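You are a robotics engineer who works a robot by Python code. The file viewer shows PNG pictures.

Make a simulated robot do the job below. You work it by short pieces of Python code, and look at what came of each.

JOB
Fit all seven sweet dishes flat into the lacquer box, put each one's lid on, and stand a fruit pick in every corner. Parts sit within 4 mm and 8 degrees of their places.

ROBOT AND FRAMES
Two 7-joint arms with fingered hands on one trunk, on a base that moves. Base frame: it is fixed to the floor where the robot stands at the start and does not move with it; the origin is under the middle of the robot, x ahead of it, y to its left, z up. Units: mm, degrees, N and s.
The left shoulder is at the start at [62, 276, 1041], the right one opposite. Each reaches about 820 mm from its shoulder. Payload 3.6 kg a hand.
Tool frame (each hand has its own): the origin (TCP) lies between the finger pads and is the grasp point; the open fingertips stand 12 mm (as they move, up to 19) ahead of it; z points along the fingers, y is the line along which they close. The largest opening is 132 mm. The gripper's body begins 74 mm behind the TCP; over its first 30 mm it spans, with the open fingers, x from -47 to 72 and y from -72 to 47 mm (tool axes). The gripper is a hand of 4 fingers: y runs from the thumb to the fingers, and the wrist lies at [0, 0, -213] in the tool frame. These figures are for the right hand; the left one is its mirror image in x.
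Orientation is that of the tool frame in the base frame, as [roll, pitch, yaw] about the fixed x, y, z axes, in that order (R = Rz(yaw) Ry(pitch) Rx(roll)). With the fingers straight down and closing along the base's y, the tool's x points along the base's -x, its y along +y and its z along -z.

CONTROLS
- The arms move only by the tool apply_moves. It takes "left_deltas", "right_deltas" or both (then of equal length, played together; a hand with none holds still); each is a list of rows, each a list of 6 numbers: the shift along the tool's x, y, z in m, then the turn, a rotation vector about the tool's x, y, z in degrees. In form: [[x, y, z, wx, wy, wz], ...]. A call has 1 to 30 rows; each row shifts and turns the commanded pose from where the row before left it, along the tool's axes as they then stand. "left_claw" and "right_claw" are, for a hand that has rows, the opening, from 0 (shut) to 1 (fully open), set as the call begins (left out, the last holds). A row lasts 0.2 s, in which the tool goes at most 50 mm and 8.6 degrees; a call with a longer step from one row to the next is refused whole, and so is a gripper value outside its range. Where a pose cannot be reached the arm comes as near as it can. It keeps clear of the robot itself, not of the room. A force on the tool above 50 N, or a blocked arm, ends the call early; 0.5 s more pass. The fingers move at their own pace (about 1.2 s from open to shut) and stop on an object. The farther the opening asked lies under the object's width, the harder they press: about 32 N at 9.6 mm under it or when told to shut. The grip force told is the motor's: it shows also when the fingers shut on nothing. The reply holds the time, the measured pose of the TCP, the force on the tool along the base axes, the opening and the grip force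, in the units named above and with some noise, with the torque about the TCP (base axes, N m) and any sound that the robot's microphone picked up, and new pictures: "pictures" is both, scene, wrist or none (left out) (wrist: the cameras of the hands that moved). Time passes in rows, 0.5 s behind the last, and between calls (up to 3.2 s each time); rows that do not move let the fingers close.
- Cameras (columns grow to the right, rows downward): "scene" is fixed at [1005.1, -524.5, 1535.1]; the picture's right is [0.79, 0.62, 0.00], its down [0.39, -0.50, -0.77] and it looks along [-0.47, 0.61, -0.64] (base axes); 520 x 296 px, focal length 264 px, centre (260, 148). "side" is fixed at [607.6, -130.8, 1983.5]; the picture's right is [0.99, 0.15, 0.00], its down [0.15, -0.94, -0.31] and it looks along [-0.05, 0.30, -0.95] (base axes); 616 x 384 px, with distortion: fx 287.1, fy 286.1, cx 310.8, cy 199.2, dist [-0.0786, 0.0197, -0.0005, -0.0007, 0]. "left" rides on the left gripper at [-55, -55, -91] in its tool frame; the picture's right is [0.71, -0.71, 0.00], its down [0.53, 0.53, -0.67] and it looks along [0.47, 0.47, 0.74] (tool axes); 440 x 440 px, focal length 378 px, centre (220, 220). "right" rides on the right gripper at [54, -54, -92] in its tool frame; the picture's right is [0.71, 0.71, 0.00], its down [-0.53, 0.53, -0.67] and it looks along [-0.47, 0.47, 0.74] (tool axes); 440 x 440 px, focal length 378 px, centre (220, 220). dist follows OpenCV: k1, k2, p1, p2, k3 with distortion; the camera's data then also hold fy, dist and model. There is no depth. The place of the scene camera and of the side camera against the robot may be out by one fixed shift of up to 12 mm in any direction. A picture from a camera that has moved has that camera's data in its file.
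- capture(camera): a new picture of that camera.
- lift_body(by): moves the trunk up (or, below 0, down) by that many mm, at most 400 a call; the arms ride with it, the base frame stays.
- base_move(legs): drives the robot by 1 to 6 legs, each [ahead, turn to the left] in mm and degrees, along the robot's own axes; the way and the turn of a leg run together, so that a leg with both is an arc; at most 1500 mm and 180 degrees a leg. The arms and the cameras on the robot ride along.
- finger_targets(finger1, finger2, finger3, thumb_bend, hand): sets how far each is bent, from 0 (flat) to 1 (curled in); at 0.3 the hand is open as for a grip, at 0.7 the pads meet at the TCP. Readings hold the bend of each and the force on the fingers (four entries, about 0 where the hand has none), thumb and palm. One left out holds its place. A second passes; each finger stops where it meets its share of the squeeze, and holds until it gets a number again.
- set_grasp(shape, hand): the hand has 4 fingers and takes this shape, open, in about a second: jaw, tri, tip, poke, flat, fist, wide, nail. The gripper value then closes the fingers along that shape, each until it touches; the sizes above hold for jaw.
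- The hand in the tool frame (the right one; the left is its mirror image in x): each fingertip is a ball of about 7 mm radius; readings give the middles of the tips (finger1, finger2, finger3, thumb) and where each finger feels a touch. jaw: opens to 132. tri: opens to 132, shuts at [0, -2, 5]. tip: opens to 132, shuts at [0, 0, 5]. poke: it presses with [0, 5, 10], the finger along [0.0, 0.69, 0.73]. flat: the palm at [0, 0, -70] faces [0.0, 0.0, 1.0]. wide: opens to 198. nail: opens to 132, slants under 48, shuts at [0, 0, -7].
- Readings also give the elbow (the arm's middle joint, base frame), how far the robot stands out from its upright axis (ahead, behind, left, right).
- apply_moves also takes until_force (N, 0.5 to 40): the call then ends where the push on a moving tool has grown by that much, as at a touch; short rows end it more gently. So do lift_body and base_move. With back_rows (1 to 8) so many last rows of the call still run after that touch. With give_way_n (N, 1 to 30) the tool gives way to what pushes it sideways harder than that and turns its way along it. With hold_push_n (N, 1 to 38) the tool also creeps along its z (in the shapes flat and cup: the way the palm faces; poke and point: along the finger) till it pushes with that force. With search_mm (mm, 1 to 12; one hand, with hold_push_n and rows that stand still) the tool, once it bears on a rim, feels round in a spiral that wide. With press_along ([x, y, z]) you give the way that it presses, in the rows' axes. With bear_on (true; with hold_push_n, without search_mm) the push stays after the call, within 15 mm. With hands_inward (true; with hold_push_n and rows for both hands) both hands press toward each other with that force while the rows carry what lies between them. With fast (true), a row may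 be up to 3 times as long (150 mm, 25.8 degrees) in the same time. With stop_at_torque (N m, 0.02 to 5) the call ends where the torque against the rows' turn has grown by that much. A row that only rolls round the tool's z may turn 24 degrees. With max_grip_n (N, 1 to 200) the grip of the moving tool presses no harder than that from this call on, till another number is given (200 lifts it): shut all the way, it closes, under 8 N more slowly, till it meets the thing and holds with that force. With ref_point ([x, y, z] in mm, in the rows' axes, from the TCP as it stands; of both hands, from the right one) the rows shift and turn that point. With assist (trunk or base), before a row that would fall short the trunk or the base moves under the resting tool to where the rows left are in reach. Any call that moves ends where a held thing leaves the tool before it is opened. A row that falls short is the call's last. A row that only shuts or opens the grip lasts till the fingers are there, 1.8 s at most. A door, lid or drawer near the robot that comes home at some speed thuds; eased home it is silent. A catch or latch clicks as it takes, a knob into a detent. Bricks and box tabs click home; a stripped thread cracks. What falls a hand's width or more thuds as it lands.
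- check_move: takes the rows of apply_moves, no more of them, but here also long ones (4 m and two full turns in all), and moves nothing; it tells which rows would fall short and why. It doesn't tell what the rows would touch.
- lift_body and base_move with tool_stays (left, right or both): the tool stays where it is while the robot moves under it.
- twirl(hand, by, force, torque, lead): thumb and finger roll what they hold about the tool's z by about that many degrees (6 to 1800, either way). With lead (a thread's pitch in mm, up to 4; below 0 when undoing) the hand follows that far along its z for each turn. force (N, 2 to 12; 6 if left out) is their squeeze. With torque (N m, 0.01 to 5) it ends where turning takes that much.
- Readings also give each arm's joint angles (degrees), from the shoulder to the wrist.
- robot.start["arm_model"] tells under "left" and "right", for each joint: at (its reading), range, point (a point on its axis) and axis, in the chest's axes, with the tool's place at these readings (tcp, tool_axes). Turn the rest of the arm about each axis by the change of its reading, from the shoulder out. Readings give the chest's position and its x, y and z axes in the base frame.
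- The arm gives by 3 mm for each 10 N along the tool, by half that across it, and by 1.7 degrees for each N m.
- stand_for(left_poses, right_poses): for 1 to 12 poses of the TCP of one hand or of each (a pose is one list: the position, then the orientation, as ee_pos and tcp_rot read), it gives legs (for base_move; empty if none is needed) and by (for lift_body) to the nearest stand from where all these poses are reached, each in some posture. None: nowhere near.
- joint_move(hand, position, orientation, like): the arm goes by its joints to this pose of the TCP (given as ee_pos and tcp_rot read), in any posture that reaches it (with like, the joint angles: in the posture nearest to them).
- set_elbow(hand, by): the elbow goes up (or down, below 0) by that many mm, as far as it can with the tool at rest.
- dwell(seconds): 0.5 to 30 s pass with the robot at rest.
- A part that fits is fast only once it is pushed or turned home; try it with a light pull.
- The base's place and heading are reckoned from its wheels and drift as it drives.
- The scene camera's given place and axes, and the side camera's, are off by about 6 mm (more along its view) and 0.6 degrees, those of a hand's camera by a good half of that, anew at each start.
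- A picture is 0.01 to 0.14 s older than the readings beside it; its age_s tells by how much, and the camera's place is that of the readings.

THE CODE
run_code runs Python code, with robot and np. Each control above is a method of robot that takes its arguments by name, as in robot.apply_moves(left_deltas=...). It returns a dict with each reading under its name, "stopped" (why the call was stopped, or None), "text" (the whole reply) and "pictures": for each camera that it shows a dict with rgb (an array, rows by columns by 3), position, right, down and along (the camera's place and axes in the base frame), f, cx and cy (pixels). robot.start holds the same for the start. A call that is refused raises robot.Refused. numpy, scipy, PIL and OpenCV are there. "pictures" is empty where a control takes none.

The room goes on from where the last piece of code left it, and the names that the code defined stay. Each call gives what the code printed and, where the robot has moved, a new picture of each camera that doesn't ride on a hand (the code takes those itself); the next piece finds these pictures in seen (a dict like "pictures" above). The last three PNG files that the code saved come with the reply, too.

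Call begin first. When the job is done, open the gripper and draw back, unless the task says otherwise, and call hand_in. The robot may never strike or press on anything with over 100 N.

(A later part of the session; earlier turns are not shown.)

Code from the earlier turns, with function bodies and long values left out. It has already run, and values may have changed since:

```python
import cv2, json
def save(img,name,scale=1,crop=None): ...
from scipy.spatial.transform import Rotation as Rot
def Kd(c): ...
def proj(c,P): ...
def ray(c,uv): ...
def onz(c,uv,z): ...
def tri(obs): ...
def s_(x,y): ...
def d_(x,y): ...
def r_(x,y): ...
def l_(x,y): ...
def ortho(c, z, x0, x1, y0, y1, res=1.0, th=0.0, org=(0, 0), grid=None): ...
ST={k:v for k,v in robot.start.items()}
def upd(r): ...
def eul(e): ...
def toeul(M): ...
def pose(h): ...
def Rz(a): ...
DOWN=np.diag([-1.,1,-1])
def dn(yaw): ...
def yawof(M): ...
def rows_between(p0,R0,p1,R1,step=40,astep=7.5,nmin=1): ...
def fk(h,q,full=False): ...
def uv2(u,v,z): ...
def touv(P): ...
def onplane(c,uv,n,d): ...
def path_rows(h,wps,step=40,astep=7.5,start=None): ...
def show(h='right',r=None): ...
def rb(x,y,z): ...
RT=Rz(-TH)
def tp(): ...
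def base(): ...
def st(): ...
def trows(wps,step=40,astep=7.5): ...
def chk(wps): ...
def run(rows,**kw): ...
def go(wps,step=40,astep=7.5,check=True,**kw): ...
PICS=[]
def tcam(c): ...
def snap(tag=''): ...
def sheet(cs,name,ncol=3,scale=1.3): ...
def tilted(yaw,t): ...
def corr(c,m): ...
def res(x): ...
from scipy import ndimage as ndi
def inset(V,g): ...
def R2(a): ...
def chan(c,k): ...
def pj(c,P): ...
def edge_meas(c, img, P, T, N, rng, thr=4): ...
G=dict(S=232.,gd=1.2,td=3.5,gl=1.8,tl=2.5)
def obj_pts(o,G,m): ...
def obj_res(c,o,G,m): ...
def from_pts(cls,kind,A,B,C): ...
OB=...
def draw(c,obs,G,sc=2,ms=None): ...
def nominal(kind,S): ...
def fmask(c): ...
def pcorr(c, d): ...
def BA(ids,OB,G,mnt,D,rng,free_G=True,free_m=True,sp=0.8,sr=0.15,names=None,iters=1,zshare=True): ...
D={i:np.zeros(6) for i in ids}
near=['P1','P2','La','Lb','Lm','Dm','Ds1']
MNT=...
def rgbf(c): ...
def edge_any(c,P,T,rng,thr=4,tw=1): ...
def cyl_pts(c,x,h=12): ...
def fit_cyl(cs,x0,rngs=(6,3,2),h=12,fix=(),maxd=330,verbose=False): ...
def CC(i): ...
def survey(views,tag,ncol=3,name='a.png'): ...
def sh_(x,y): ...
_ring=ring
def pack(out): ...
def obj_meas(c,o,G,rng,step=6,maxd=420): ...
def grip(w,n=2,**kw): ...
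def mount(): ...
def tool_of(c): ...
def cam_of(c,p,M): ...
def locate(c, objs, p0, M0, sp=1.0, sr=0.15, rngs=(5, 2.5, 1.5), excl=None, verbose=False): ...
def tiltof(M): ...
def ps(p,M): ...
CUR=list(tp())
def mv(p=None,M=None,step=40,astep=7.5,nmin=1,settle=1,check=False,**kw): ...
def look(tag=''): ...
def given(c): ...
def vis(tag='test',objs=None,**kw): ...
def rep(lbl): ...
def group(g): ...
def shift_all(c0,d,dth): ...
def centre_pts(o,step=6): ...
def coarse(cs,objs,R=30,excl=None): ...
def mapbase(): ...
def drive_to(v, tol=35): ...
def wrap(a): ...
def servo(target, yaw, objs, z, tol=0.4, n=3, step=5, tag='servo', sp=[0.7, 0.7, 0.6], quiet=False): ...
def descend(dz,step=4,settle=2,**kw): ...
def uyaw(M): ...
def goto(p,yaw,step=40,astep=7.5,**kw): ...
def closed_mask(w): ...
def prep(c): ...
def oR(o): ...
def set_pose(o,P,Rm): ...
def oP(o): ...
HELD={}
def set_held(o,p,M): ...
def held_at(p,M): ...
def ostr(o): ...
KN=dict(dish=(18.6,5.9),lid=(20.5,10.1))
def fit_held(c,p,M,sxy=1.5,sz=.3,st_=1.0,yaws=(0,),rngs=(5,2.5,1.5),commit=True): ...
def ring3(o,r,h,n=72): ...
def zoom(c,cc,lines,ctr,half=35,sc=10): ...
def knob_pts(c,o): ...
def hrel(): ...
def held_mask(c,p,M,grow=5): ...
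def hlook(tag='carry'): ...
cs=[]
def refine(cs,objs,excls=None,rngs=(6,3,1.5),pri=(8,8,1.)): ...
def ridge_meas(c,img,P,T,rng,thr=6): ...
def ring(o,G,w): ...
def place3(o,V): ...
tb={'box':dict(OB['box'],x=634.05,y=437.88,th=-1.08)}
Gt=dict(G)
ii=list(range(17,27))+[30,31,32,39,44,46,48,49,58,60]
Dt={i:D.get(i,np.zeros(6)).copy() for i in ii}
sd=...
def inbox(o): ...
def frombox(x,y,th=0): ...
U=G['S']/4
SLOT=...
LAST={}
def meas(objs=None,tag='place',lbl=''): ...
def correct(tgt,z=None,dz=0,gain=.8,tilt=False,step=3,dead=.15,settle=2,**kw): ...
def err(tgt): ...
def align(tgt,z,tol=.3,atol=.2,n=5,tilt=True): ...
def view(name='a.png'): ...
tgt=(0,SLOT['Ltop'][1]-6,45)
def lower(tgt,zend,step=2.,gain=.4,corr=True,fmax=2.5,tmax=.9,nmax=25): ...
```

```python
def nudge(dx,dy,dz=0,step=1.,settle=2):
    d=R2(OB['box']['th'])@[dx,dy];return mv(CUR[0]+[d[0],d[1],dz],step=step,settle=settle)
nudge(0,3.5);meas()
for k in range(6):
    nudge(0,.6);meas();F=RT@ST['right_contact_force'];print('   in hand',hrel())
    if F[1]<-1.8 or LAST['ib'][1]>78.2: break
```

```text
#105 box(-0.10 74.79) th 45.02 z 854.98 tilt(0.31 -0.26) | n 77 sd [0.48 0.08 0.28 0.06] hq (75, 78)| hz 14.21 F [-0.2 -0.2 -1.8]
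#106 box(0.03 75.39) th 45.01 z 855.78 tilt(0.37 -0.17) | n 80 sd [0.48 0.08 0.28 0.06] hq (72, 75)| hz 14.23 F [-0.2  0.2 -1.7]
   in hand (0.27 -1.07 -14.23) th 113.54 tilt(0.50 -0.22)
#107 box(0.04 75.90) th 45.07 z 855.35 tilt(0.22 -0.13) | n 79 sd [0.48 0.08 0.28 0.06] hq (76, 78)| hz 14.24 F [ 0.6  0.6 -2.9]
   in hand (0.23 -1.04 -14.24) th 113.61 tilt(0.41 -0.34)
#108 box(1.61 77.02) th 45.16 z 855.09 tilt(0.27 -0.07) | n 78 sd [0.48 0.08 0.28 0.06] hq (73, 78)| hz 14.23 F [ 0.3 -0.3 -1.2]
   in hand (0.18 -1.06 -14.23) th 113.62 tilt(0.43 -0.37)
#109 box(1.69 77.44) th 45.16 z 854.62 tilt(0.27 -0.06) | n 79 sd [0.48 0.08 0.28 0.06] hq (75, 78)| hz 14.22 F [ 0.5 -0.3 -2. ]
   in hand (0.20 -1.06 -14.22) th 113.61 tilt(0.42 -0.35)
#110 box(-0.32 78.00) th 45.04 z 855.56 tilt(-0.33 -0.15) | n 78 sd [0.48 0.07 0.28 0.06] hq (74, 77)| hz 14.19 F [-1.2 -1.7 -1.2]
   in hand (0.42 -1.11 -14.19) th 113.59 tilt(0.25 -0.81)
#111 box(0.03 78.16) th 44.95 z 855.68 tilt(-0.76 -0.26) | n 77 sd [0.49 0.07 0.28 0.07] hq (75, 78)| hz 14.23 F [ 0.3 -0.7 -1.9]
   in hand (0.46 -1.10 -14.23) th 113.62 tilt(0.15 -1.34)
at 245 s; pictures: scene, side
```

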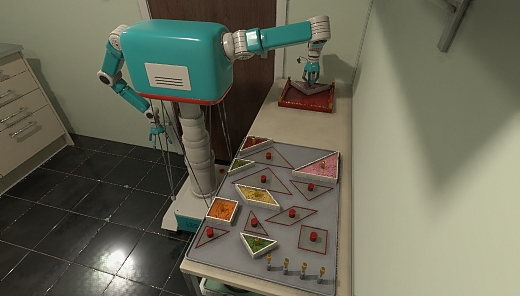

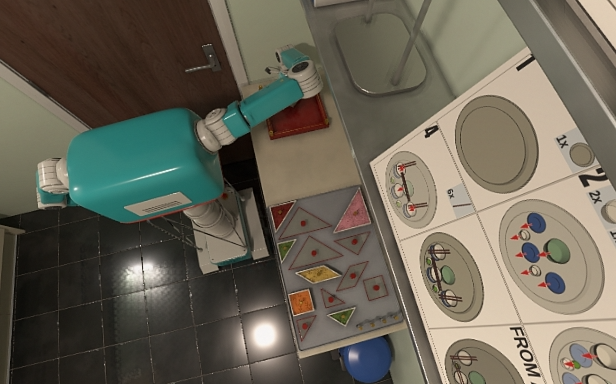

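```python
def setdown(zmin=848.,step=1.,fz=1.5):
    for k in range(14):
        descend(step,step=1.,settle=3);oh=meas();F=RT@ST['right_contact_force']
        if F[2]>fz or oh['z']<zmin: break
setdown();print(hrel())
```

```text
#112 box(-0.01 78.13) th 44.96 z 855.54 tilt(-0.62 -0.27) | n 76 sd [0.48 0.07 0.28 0.07] hq (73, 77)| hz 14.20 F [ 0.4 -1.7 -2.4]
#113 box(0.77 78.15) th 45.09 z 853.55 tilt(-0.16 -0.38) | n 77 sd [0.48 0.08 0.28 0.06] hq (72, 76)| hz 14.19 F [-0.5 -1.5 -1.4]
#114 box(-0.04 78.08) th 45.11 z 853.09 tilt(-0.08 -0.06) | n 74 sd [0.49 0.08 0.28 0.06] hq (75, 77)| hz 14.11 F [-0.3 -1.4 -0.7]
#115 box(-0.20 78.08) th 45.11 z 853.03 tilt(-0.13 -0.07) | n 77 sd [0.49 0.08 0.28 0.06] hq (74, 78)| hz 13.96 F [ 2.8 -1.2  1.3]
#116 box(0.17 78.07) th 45.06 z 852.81 tilt(0.09 -0.11) | n 74 sd [0.48 0.08 0.27 0.06] hq (71, 75)| hz 13.81 F [ 2.4 -1.6  3.2]
(0.36 -0.83 -13.81) th 113.66 tilt(0.20 -0.61)
at 251 s; pictures: scene, side
```

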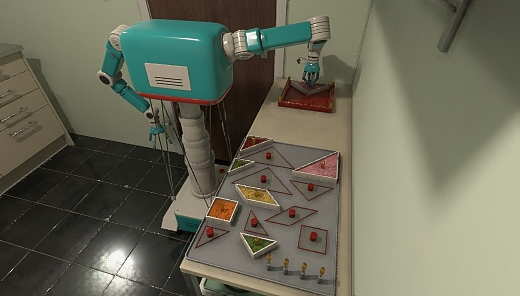

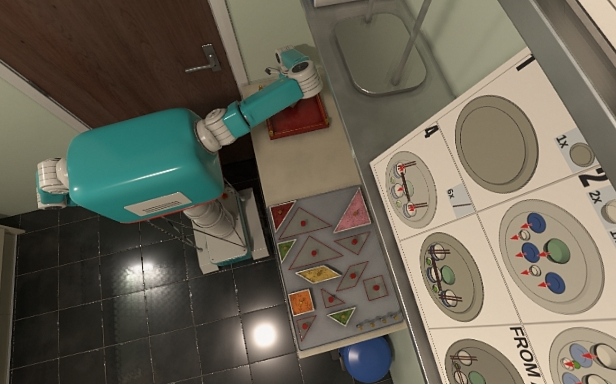

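```python
DZ=853.0
def release(w=28,up=.7):
    descend(-up,step=1,settle=0);grip(w,5);print('released',ST['right_grip_width'],ST['right_finger forces'],(RT@ST['right_contact_force']).round(1))
release()
o=held_at(LAST['p'],LAST['M']);o.update(grp='box',tx=0,ty=0,z=DZ);OB['P2']=o
descend(-25,step=5);descend(-85,step=25);grip(132,4)
b=OB['box'];cs=[]
for P,y in(([b['x']-30,b['y']+40,990],-45),([b['x']-10,b['y']-20,990],20),([b['x']+20,b['y']-10,990],80)):
    goto(P,y);cs.append(look('box'))
ii=[c['id'] for c in cs];tb={k:dict(OB[k]) for k in('box','P2')};Gt=dict(G)
for rng in(4,2): _,sd=BA(ii,tb,Gt,MNT,D,rng,names=['box','P2'],free_m=False,free_G=False,sp=.55,sr=.07)
OB.update(tb);print(ostr(OB['box']),ostr(OB['P2']),inbox(OB['P2']).round(2))
sheet([draw(CC(i),group('box'),G) for i in ii],'a.png',3,.66)
```

```text
released 29.2 [0.0, 0.0, 0.0, 0.0, 0.1, 0.1] [ 0.3 -0.1  0.8]
rng 4 n 613 med 0.078 inl 1.0 mnt [-0.82 -3.24  5.66  0.   -0.47 -0.32] {'S': 231.44, 'gd': 0.6, 'td': 3.2, 'gl': 1.05, 'tl': 2.42, 'bo': 274.15, 'bg': 253.1, 'bgz': 1.2}
rng 2 n 628 med 0.076 inl 1.0 mnt [-0.82 -3.24  5.66  0.   -0.47 -0.32] {'S': 231.44, 'gd': 0.6, 'td': 3.2, 'gl': 1.05, 'tl': 2.42, 'bo': 274.15, 'bg': 253.1, 'bgz': 1.2}
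(634.33 436.30 844.49) th -1.12 tilt(0.00 0.00) (635.39 514.38 853.43) th 43.88 tilt(0.00 0.00) [-0.45 78.08 44.99]
at 266 s; pictures: scene, side, a.png
```

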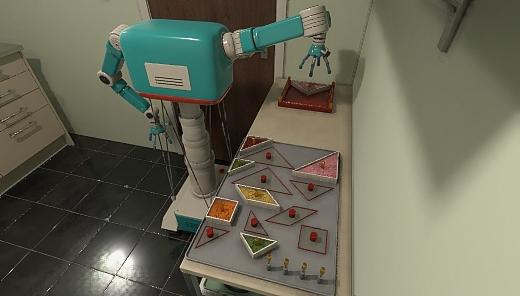

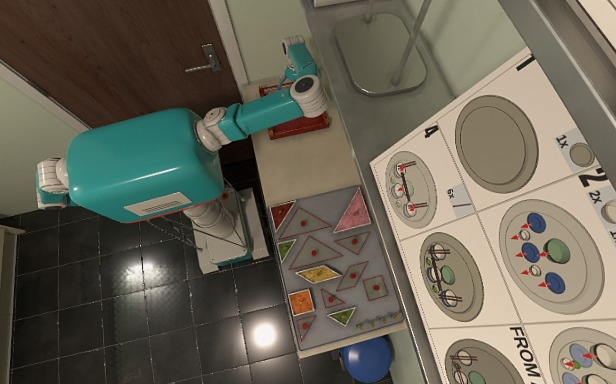

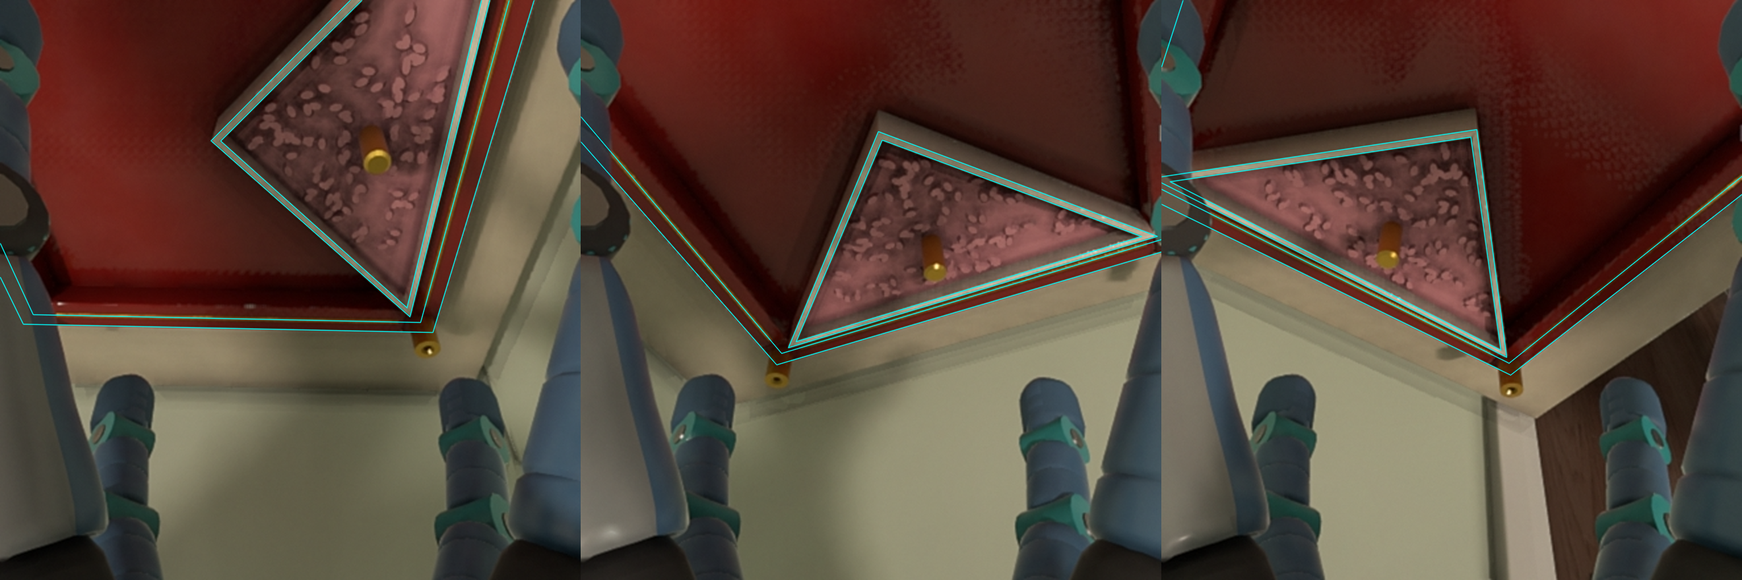

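```python
DZ=853.3;OB['P2']['z']=DZ;OB['box']['z']=844.35
def trayobjs(exclude=()): return [o for o in OB.values() if o['grp']=='tray' and o['name'] not in exclude and o.get('fit',o['name'] in near)]
def travel_pose(yaw,z=980,ahead=330,u=630):
    goto([u,base()[1]+ahead,z],yaw)
def fetch_view(n,yaw,vbase,views=None):
    o=OB[n];travel_pose(np.clip(yaw,-100,100));drive_to(vbase);cs=[]
    for dy in(views or(0,70)):
        y=yaw+dy if -150<yaw+dy<150 else yaw-dy
        a=np.radians(y+225);P=[np.clip(o['x']+20*np.cos(a),440,720),o['y']+20*np.sin(a),975];goto(P,y);cs.append(look('tray'))
    objs=trayobjs();coarse(cs,objs,R=20);refine(cs,objs);return cs
def grab(n,yaw,wopen=30,dzg=16.3,force=20):
    o=OB[n];objs=trayobjs();zt=o['z']+dzg
    goto([min(o['x'],735),o['y'],960],yaw);grip(wopen,5)
    mv([o['x'],o['y'],zt+28],dn(yaw),step=12,settle=2,check=True)
    c,p,M=servo([o['x'],o['y']],yaw,objs,zt+28,tol=1.2,n=2)
    if np.linalg.norm(p[:2]-[o['x'],o['y']])>2.5: raise RuntimeError('not centred')
    mv(CUR[0]+[0,0,zt+1-p[2]],step=6,settle=2)
    gc=M@np.array([-.2,-1.0,0])
    c,p,M=servo([o['x']-gc[0],o['y']-gc[1]],yaw,objs,zt,tol=.9,n=2);st()
    set_held(o,p,M);grip(KN[o['cls']][1]*2+4,3);grip(0,4,max_grip_n=force);print('grip',ST['right_grip_width'],ST['right_finger forces'],ST['right_fingertips'])
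    c1=look('grip');oh,q,sd=fit_held(c1,p,M,sz=.7,st_=1.,yaws=(-8,-4,0,4,8),rngs=(10,5,2.5,1.5));print(ostr(oh),q,hrel())
    o['grp']='hand';return c1,p,M
def liftoff(z=975):
    descend(-4,step=1.5);c=hlook();print('lifted',hrel(),c['hq'],(RT@ST['right_contact_force']).round(1))
    descend(-26,step=5,settle=0);mv([CUR[0][0],CUR[0][1],z],step=14);c=hlook();print('up',hrel(),c['hq'],(RT@ST['right_contact_force']).round(1));return c
_servo=servo
def servo(target,yaw,objs,z,tol=.4,n=3,step=5,tag='servo',sp=[.7,.7,.6]):
    for k in range(n+1):
        c,p,M,cnt,sd=vis(tag,objs,sp=sp,sr=[.08,.08,.12])
        e=np.r_[np.array(target[:2])-p[:2],z-p[2]];ey=wrap(yaw-yawof(M))
        print('  servo',c['id'],ps(p,M),'err',e.round(2),'n',cnt,None if sd is None else sd[:3].round(2))
        if (np.linalg.norm(e[:2])<tol and abs(e[2])<1 and abs(ey)<1) or k==n: break
        e=np.sign(e)*np.maximum(abs(e)*.5,abs(e)-.6)
        mv(CUR[0]+e,Rz(ey if abs(ey)>.6 else 0)@CUR[1],step=step,settle=2)
    return c,p,M
cs=fetch_view('P1',-6,-420,views=(0,-60))
c1,p,M=grab('P1',-6)
save(np.hstack([draw(cam_of(cs[0],*cs[0]['vis']),trayobjs()+[OB['P1']],G),draw(cam_of(c1,p,M),[held_at(p,M)],G)]),'a.png')
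```

```text
base [  73.2 -405.5   89.2] map [  74.9 -405.2   89.3]
coarse [ 2.5 -0.5] 0 score 3458 next 1501
refine [-1.02 -0.65 -0.2 ] sd [0.41 0.4  0.06] pts [(119, 119), (162, 162)] max corr [0.24 0.12 0.43 0.02 0.   0.  ]
  servo 122 [ 749.41 -130.19  894.65] yaw -5.79 tilt [-0.15  0.16] err [ 0.14  1.95 -0.31] n 52 [0.12 0.07 0.16]
  servo 123 [ 749.58 -128.49  893.47] yaw -5.73 tilt [-0.22  0.02] err [-0.03  0.25  0.88] n 34 [0.19 0.07 0.38]
  servo 124 [ 748.7  -129.49  869.6 ] yaw -5.71 tilt [-0.24  0.1 ] err [ 0.76  2.26 -3.25] n 55 [0.09 0.05 0.1 ]
  servo 125 [ 748.48 -128.32  867.03] yaw -5.72 tilt [-0.2   0.11] err [ 0.97  1.09 -0.69] n 44 [0.08 0.04 0.09]
  servo 126 [ 750.54 -126.5   866.69] yaw -5.74 tilt [-0.25  0.1 ] err [-1.08 -0.72 -0.34] n 33 [0.36 0.48 0.33]
t 286.4 p [ 750.4 -126.3  867.6] yaw -5.8 tilt [-0.3 -0.1] F [ 1.   0.5 -0.8] w 29.8 g 0.1 q [ 52 109 -88  89 113 -55 -10] elb [ 659. -352. 1238.] stop None
grip 18.8 [14.6, 13.9, 14.4, 0.1, 13.6, 0.1] [[10.2, -0.4, 2.2], [-0.3, 9.0, 1.5], [-9.4, 0.4, 2.2], [-0.1, -10.0, 2.3]]
(750.71 -127.17 850.81) th 87.30 tilt(-0.06 -0.05) (np.int64(140), 151, np.float64(0.06)) (0.26 -0.58 -15.88) th 93.04 tilt(0.21 -0.13)
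at 289 s; pictures: scene, side, a.png
```

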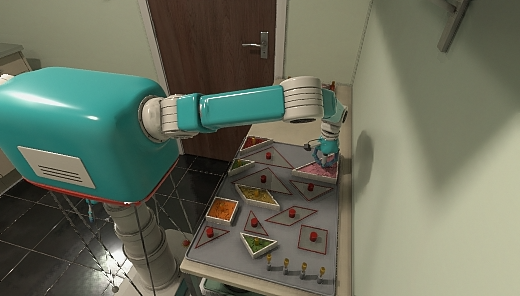

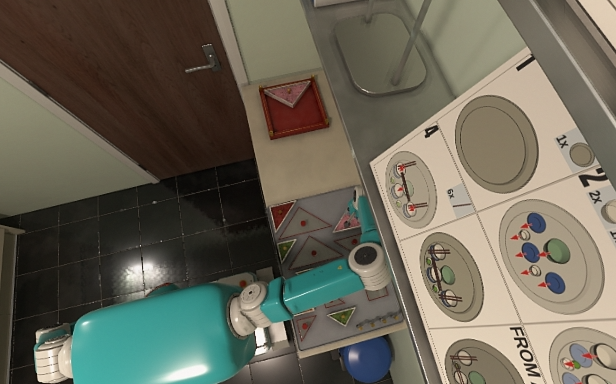

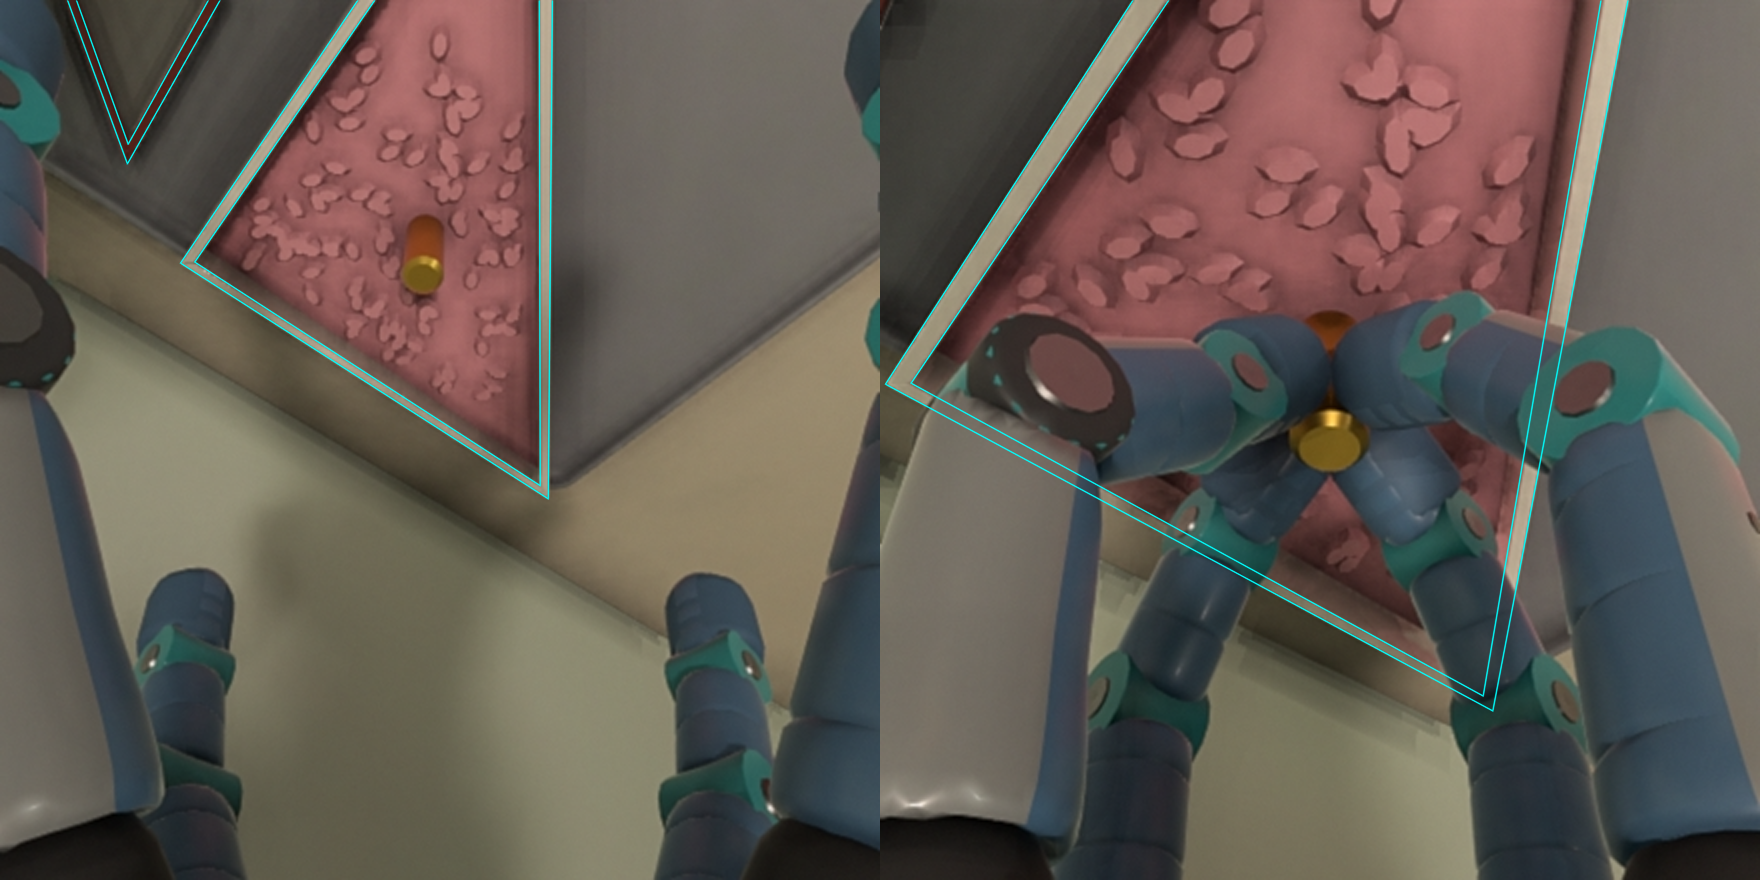

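```python
def vis(tag='test',objs=None,**kw):
    kw.setdefault('rngs',(9,4,1.5))
    c=look(tag);p,M,e,n,sd=locate(c,objs or [OB['box']],*given(c),**kw);c['vis']=(p,M);return c,p,M,n,sd
def boxobjs(): return [o for o in OB.values() if o['grp']=='box' and not o.get('hidden')]
def yaw_for(th):
    # tool yaw that gives the held part this heading in the box
    oh=held_at(*CUR);return uyaw(CUR[1])+wrap(th+OB['box']['th']-oh['th'])
def to_box(tgt,vbase,yaw=None,offs=((-40,-30),(0,0))):
    y=yaw_for(tgt[2]) if yaw is None else yaw
    y=(y+172)%360-172
    mv([630,base()[1]+320,975],step=20,check=True);goto(CUR[0],y,astep=5);c=hlook();print('turned',hrel(),c['hq']);st()
    drive_to(vbase);cs=[];T=frombox(*tgt)
    for dx,dy in offs:
        goto([T[0]+dx,T[1]+dy,945],y,step=20,astep=4);c=hlook();cs.append(c)
    print(hrel(),c['hq']);coarse(cs,boxobjs(),R=15,excl=c['excl']);refine(cs,boxobjs());st()
    sheet([draw(cam_of(c,*c['vis']),boxobjs()+[held_at(*c['vis'])],G) for c in cs],'b.png',len(cs),2/len(cs));return cs
liftoff()
tgt=(SLOT['Lright'][0],0,-45)
cs=to_box(tgt,110,offs=((-60,40),(-40,-30),(0,0)))
```

```text
lifted (0.26 -0.69 -15.82) th 93.02 tilt(-0.24 0.03) (np.int64(137), 149, np.float64(0.07)) [-0.5 -0.2 -2.1]
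up (0.30 -0.64 -15.97) th 92.94 tilt(0.49 0.09) (np.int64(111), 137, np.float64(0.18)) [ 0.1 -0.5 -1.5]
turned (0.36 -0.53 -16.00) th 92.68 tilt(0.44 -0.02) (np.int64(103), 142, np.float64(0.13))
t 301.2 p [629.6 -86.7 975.3] yaw -139.2 tilt [-0.3  0.2] F [-0.3  0.7 -2.7] w 18.4 g 19.8 q [ 54 113 -65 110 107 -74 149] elb [ 649. -364. 1265.] stop None
base [ 82.2 116.5  89. ] map [ 80.6 115.8  89.3]
(0.52 -0.63 -15.84) th 92.35 tilt(2.57 0.53) (np.int64(98), 107, np.float64(0.25))
coarse [0. 0.] -0.7 score 830 next 462
refine [0.2  0.1  0.46] sd [0.35 0.47 0.1 ] pts [(42, 42), (47, 47), (18, 18)] max corr [0.8  0.03 0.53 0.04 0.03 0.02]
t 309.1 p [715.1 432.6 945.5] yaw -139.3 tilt [-0.3  0.2] F [-0.7 -0.1 -2. ] w 18.5 g 20.7 q [ 48 110 -67  94 109 -70 134] elb [ 662.  163. 1248.] stop None
at 309 s; pictures: scene, side, b.png
```

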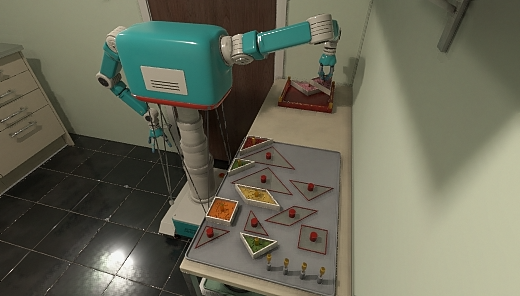

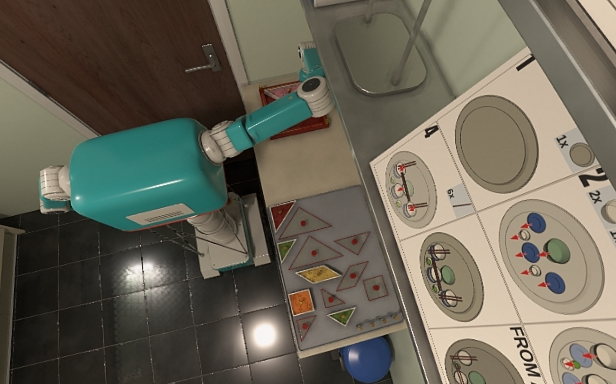

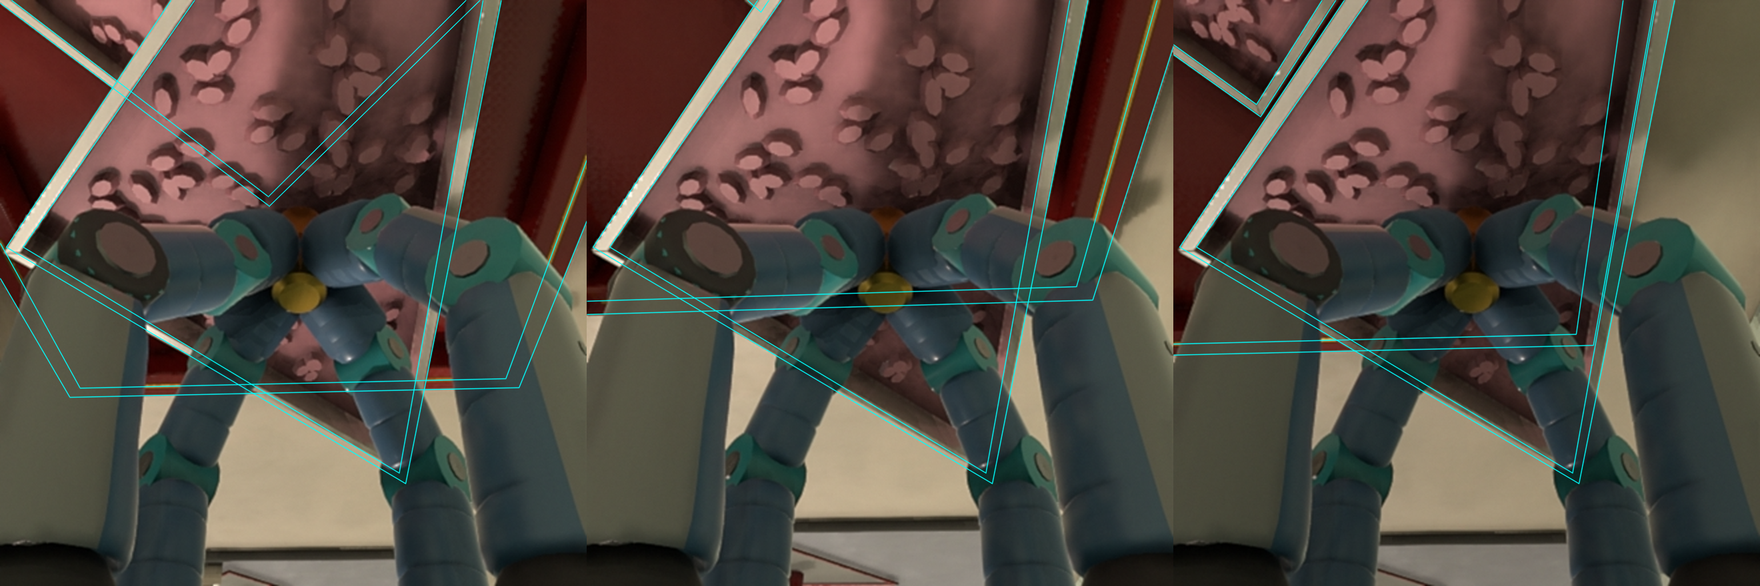

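```python
def dbg(c,p,M,objs,name='a.png',rng=2.5):
    cc=cam_of(c,p,M);im=cv2.resize(np.clip(c['rgb']*1.3,0,255).astype(np.uint8),None,fx=3,fy=3,interpolation=cv2.INTER_CUBIC)
    for o in objs:
        cc=cam_of(c,p,M)
        if o['grp']!='hand' and 'excl' in c: cc['mask']=c['mask']|c['excl']
        m=obj_meas(cc,o,G,rng,step=2)
        if m is None: continue
        r=obj_res(cc,o,G,m)
        for w in(0,1):
            for k in range(4):
                s=(m['w']==w)&(m['k']==k)
                if s.any(): print(o['name'],'side',k,'ring',w,'n',s.sum(),'res mean %.2f sd %.2f'%(r[s].mean(),r[s].std()))
        for q,e in zip(m['q'],r): cv2.circle(im,tuple(((q+.5)*3-.5).round().astype(int).tolist()),2,(0,255,0) if abs(e)<.4 else (0,80,255),-1)
    save(im,name)
c=cs[-1];p,M=c['vis'];dbg(c,p,M,[dict(held_at(p,M),grp='hand')]+boxobjs())
for c in cs:
    oh,q,sd=fit_held(c,*given(c),sz=.5,st_=1.5,commit=False);print(ostr(oh),q)
```

```text
P1 side 0 ring 0 n 3 res mean -0.64 sd 0.42
P1 side 1 ring 0 n 21 res mean 0.01 sd 0.22
P1 side 2 ring 0 n 35 res mean 0.20 sd 0.09
P1 side 2 ring 1 n 35 res mean 0.27 sd 0.17
P2 side 2 ring 0 n 12 res mean 0.04 sd 0.04
P2 side 0 ring 1 n 18 res mean 0.01 sd 0.12
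box side 0 ring 0 n 6 res mean -0.11 sd 0.02
(652.32 473.65 929.17) th -46.81 tilt(-0.92 -0.35) (np.int64(97), 120, np.float64(0.15))
(674.23 399.74 928.70) th -47.12 tilt(-2.05 -3.10) (np.int64(94), 101, np.float64(0.19))
(715.28 431.07 928.66) th -46.95 tilt(-2.02 -2.10) (np.int64(99), 108, np.float64(0.25))
at 309 s; pictures: a.png
```

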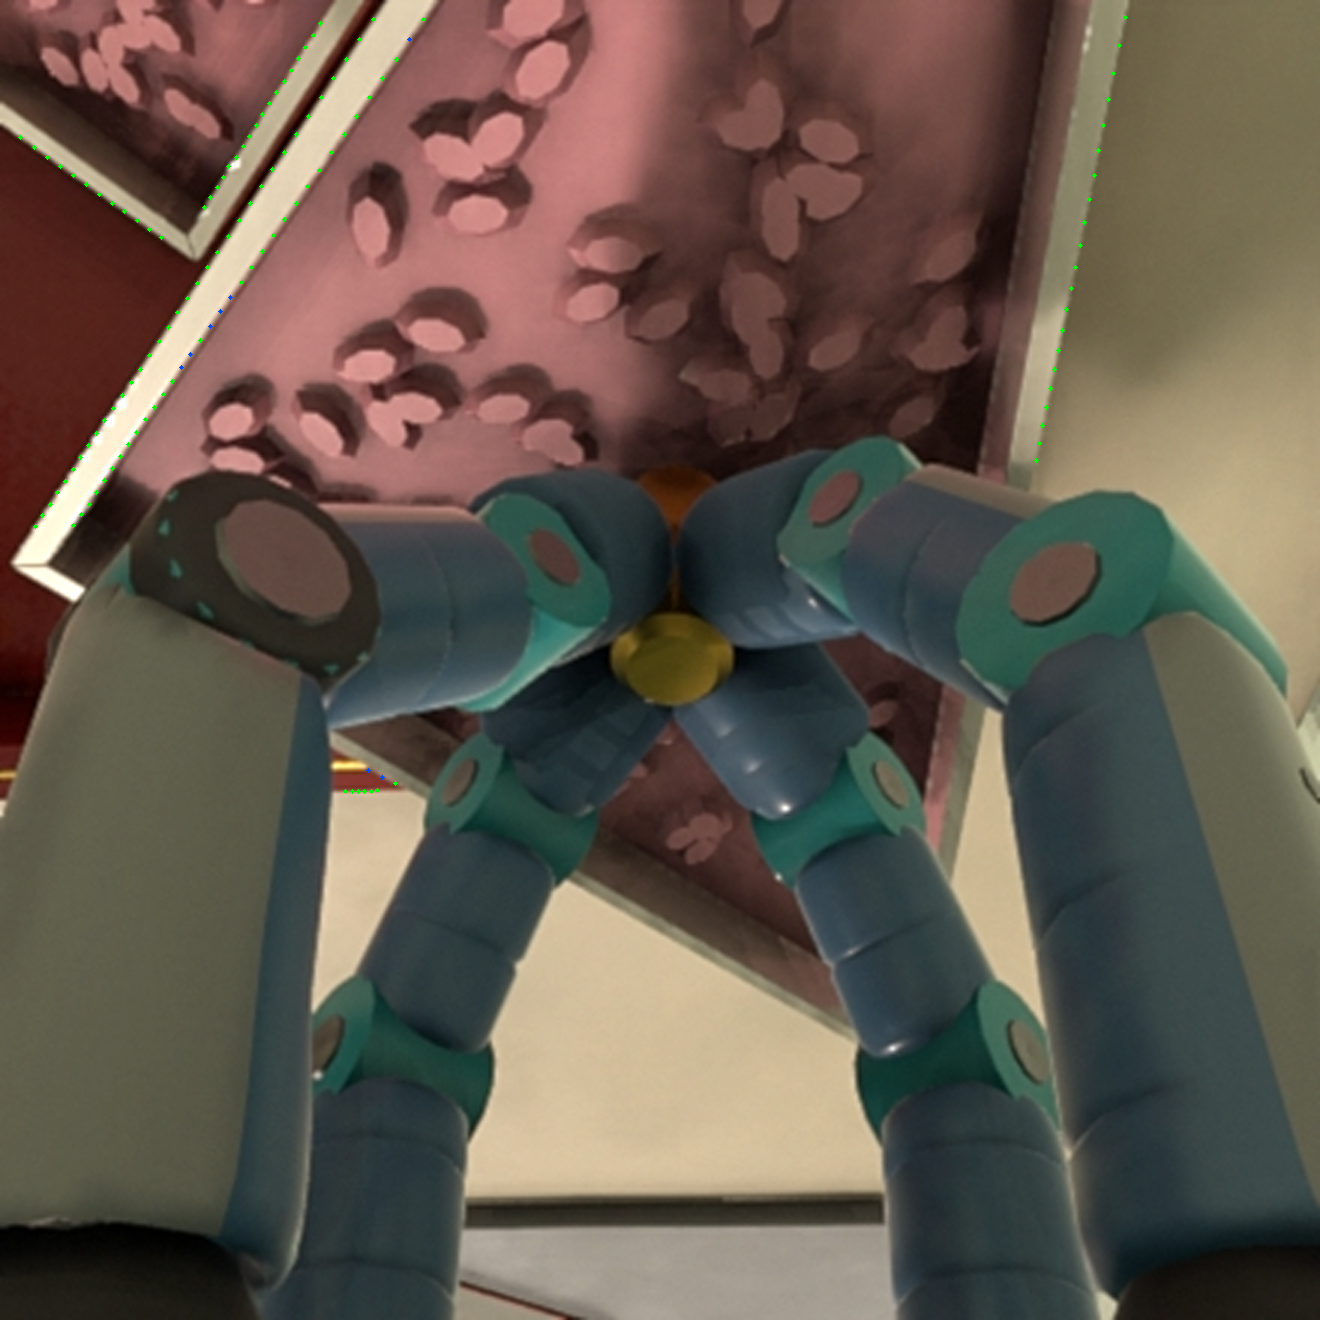

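```python
def piece_meas(c,o,G,rng,step=6,maxd=420,anyp=False):
    Vo=place3(o,ring(o,G,0));Vi=place3(o,ring(o,G,1));n=len(Vo);out=[];img=chan(c,'white' if o['cls']=='dish' else 'red');up=oR(o)[:,2]
    for k in range(n):
        E=Vo[(k+1)%n]-Vo[k];E/=np.linalg.norm(E);Nout=np.cross(E,up);d=(c['position']-Vo[k])@Nout
        for w in(0,1):
            if w==0 and d>0: continue
            if w==1 and d<-4: continue
            V=Vi if w else Vo;L=np.linalg.norm(V[(k+1)%n]-V[k]);m=max(2,int((L-8)/step));f=np.linspace(4/L,1-4/L,m);P=V[k]+f[:,None]*(V[(k+1)%n]-V[k])
            q,nn,ok,b=edge_meas(c,img,P,E[None],(-Nout if w else Nout)[None],rng)
            if anyp:
                q2,n2,ok2,b2=edge_any(c,P,np.tile(E,(len(P),1)),rng,thr=5,tw=2);use=ok2&(~ok|(b2>3*b))
                n2=n2*np.sign((n2*nn).sum(1))[:,None];q[use]=q2[use];nn[use]=n2[use];ok|=use
            ok&=np.linalg.norm(P-c['position'],axis=1)<maxd
            if ok.sum()>=2: out.append((w,k,f[ok],q[ok],nn[ok]))
    return pack(out)
_boxmeas=obj_meas
def obj_meas(c,o,G,rng,step=6,maxd=420):
    if o['cls']=='box': return _boxmeas(c,o,G,rng,step,maxd)
    return piece_meas(c,o,G,rng,step,maxd,anyp=(o.get('held') or rng<=2))
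def set_held(o,p,M): HELD.update(o=dict(o,held=True),t=M.T@(oP(o)-p),R=M.T@oR(o))
HELD['o']['held']=True
def reset_tilt():
    o=set_pose(HELD['o'],DOWN@HELD['t'],DOWN@HELD['R']);o['tx']=o['ty']=0;HELD['R']=DOWN@oR(o)
reset_tilt()
for i in range(127,len(PICS)):
    c=PICS[i];oh,q,sd=fit_held(c,*given(c),sz=.5,st_=1.5,rngs=(4,2,1.5));print(i,hrel(),q,sd.round(2))
```

```text
127 (0.28 -0.58 -15.84) th 93.05 tilt(0.20 -0.07) (np.int64(145), 157, np.float64(0.06)) [0.13 0.03 0.1  0.1  0.19 0.04]
128 (0.26 -0.69 -15.81) th 93.02 tilt(-0.24 0.04) (np.int64(140), 153, np.float64(0.07)) [0.13 0.03 0.11 0.1  0.19 0.04]
129 (0.33 -0.59 -16.00) th 92.96 tilt(0.41 0.13) (np.int64(113), 117, np.float64(0.05)) [0.12 0.04 0.1  0.11 0.18 0.04]
130 (0.36 -0.52 -16.01) th 92.67 tilt(0.43 -0.02) (np.int64(109), 143, np.float64(0.11)) [0.1  0.09 0.11 0.12 0.18 0.05]
131 (0.13 -0.74 -15.81) th 92.66 tilt(0.38 -0.05) (np.int64(126), 150, np.float64(0.12)) [0.11 0.09 0.11 0.13 0.2  0.05]
132 (0.25 -0.50 -16.04) th 92.29 tilt(1.05 0.04) (np.int64(114), 121, np.float64(0.09)) [0.12 0.1  0.11 0.13 0.22 0.05]
133 (0.38 -0.51 -15.99) th 92.37 tilt(1.08 0.09) (np.int64(114), 119, np.float64(0.06)) [0.1  0.08 0.1  0.12 0.18 0.05]
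at 309 s; pictures: none, as the robot has not moved
```

```python
def hlook(tag='carry'):
    c=look(tag);p,M=given(c);oh,q,sd=fit_held(c,p,M,sz=.5,st_=1.2,rngs=(4,2,1.5))
    if not q or q[0]<.6*q[1] or q[0]<25:
        oh,q,sd=fit_held(c,p,M,sz=.7,st_=2.5,yaws=(-3,0,3),rngs=(10,5,2,1.5))
    c['hq']=q;c['excl']=held_mask(c,p,M);return c
for c in cs: c['excl']=held_mask(c,*given(c))
refine(cs,boxobjs())
meas();t1=(77.4,-1,-45);print(align(t1,903,tol=1.2,atol=.6));print(align(t1,886,tol=1.0,atol=.5))
for k in range(3):
    descend(-3,step=3,settle=0);descend(3,step=1);meas(lbl='cycle ')
view()
```

```text
refine [-0.    0.02  0.01] sd [0.35 0.46 0.1 ] pts [(43, 43), (47, 47), (20, 20)] max corr [0.8  0.03 0.52 0.04 0.03 0.02]
#134 box(76.82 -2.53) th -45.38 z 929.02 tilt(-1.09 -0.59) | n 20 sd [0.24 0.19 0.39 0.08] hq (114, 119)| hz 15.98 F [-0.7 -0.1 -2. ]
#135 box(77.80 0.14) th -45.08 z 902.25 tilt(-0.28 0.31) | n 28 sd [0.14 0.14 0.14 0.08] hq (109, 119)| hz 16.10 F [ 0.9 -0.5 -2.3]
#136 box(76.38 -1.84) th -45.15 z 901.60 tilt(-0.54 0.36) | n 43 sd [0.13 0.12 0.12 0.07] hq (105, 114)| hz 16.22 F [ 0.3 -1.2 -1.8]
#137 box(78.42 -0.25) th -44.65 z 903.16 tilt(-0.93 0.88) | n 23 sd [0.23 0.18 0.33 0.08] hq (95, 105)| hz 16.59 F [-0.1 -0.3 -2.6]
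#138 box(76.73 -1.18) th -45.18 z 902.55 tilt(0.72 -0.27) | n 23 sd [0.23 0.18 0.32 0.08] hq (105, 111)| hz 16.41 F [-0.4 -0.2 -2.6]
#139 box(77.14 -1.21) th -45.13 z 904.04 tilt(0.69 -0.77) | n 23 sd [0.24 0.2  0.34 0.08] hq (108, 115)| hz 16.29 F [-0.3  0.7 -2.2]
True
#140 box(77.67 -0.60) th -45.11 z 886.57 tilt(-0.01 -0.02) | n 47 sd [0.12 0.12 0.11 0.07] hq (109, 119)| hz 16.03 F [-0.3  0.  -2.1]
True
cycle #141 box(78.00 -0.95) th -45.13 z 886.25 tilt(-0.00 -0.02) | n 48 sd [0.12 0.12 0.11 0.07] hq (108, 120)| hz 16.03 F [-0.3 -1.4 -1.7]
cycle #142 box(76.66 -1.86) th -45.04 z 886.45 tilt(0.53 -0.12) | n 48 sd [0.12 0.13 0.11 0.07] hq (132, 153)| hz 15.95 F [ 0.7  0.3 -1.3]
cycle #143 box(76.78 -1.62) th -45.05 z 885.64 tilt(0.50 -0.14) | n 49 sd [0.12 0.12 0.1  0.07] hq (129, 154)| hz 15.89 F [ 0.3  0.3 -1.9]
at 322 s; pictures: scene, side, a.png
```

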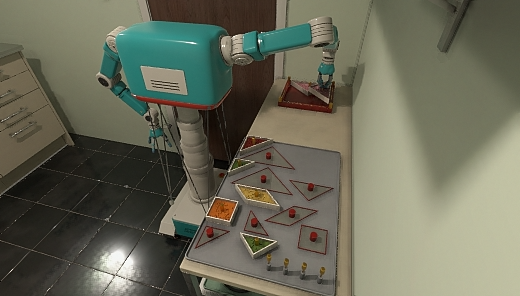

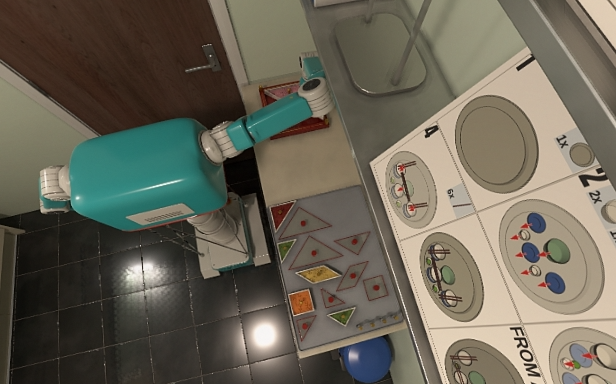

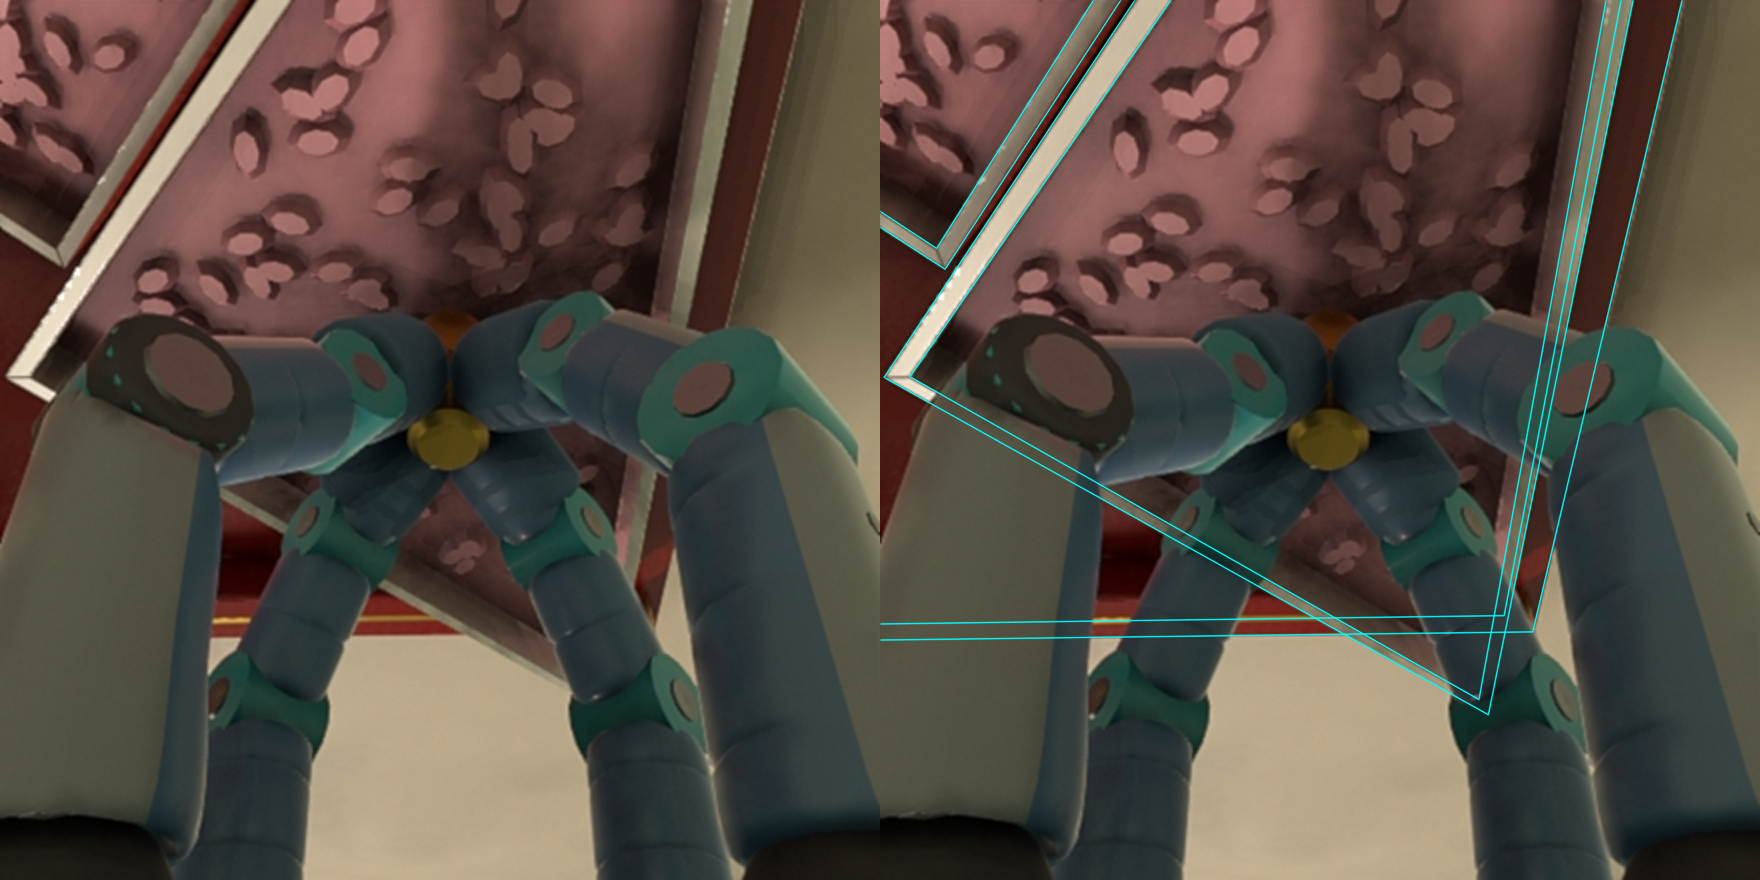

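```python
def correct(tgt,z=None,dz=0,gain=.8,tilt=False,step=3,dead=.25,settle=2,**kw):
    oh=LAST['oh'];T=frombox(*tgt);e=np.array([T[0]-oh['x'],T[1]-oh['y'],0.]);ey=wrap(T[2]-oh['th'])
    n=np.linalg.norm(e);e*=0 if n<dead else max(.4*n,n-.9)/n
    e[2]=(z-oh['z'] if z is not None else 0)+dz
    Rc=Rz(np.sign(ey)*max(.35*abs(ey),abs(ey)-.4) if abs(ey)>.25 else 0)
    if tilt: Rc=Rc@Rot.from_rotvec(np.array([-oh['tx'],-oh['ty'],0])*.7,degrees=True).as_matrix()
    arm=LAST['p']-oP(oh);return mv(CUR[0]+e+Rc@arm-arm,Rc@CUR[1],step=step,astep=2.5,settle=settle,**kw)
def align(tgt,z,tol=.5,atol=.35,n=6,tilt=True,ttol=.7):
    for k in range(n):
        d,a=err(tgt);oh=LAST['oh'];tl=np.hypot(oh['tx'],oh['ty'])
        if d<tol and a<atol and abs(oh['z']-z)<1.2 and (not tilt or tl<ttol): return True
        correct(tgt,z if abs(oh['z']-z)>.8 else None,tilt=tilt and tl>ttol*.7,step=6 if d>5 or abs(oh['z']-z)>10 else 3);meas()
    d,a=err(tgt);return d<tol and a<atol
print(lower(t1,880,step=3,tmax=1.3));print(lower(t1,873.5,step=2,tmax=1.3))
t2=(76.4,-.1,-45);print(align(t2,873.5,tol=.5,tilt=False));view()
```

```text
#144 box(77.72 -0.81) th -45.07 z 882.98 tilt(0.08 -0.01) | n 50 sd [0.11 0.12 0.1  0.07] hq (109, 118)| hz 16.02 F [ 0.7 -0.6 -2.7]
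#145 box(75.84 -1.48) th -45.15 z 879.56 tilt(0.24 -0.11) | n 53 sd [0.11 0.11 0.1  0.07] hq (108, 118)| hz 16.11 F [ 0.3 -1.2 -1.5]
depth
#146 box(78.69 0.13) th -45.00 z 877.23 tilt(-1.23 1.06) | n 53 sd [0.11 0.14 0.13 0.07] hq (92, 106)| hz 16.54 F [ 0.7 -0.7 -1.7]
tilt
#147 box(76.38 -1.04) th -45.15 z 874.47 tilt(-0.07 0.13) | n 55 sd [0.11 0.14 0.13 0.07] hq (108, 116)| hz 16.15 F [ 0.2 -0.4 -2.1]
#148 box(76.36 -0.86) th -45.17 z 873.31 tilt(0.14 -0.06) | n 57 sd [0.11 0.13 0.13 0.07] hq (104, 117)| hz 16.03 F [ 0.5 -0.3 -3.1]
#149 box(76.75 -0.06) th -45.11 z 873.66 tilt(0.18 -0.10) | n 56 sd [0.11 0.14 0.13 0.07] hq (107, 119)| hz 16.03 F [-0.5  0.6 -2.1]
True
at 330 s; pictures: scene, side, a.png
```

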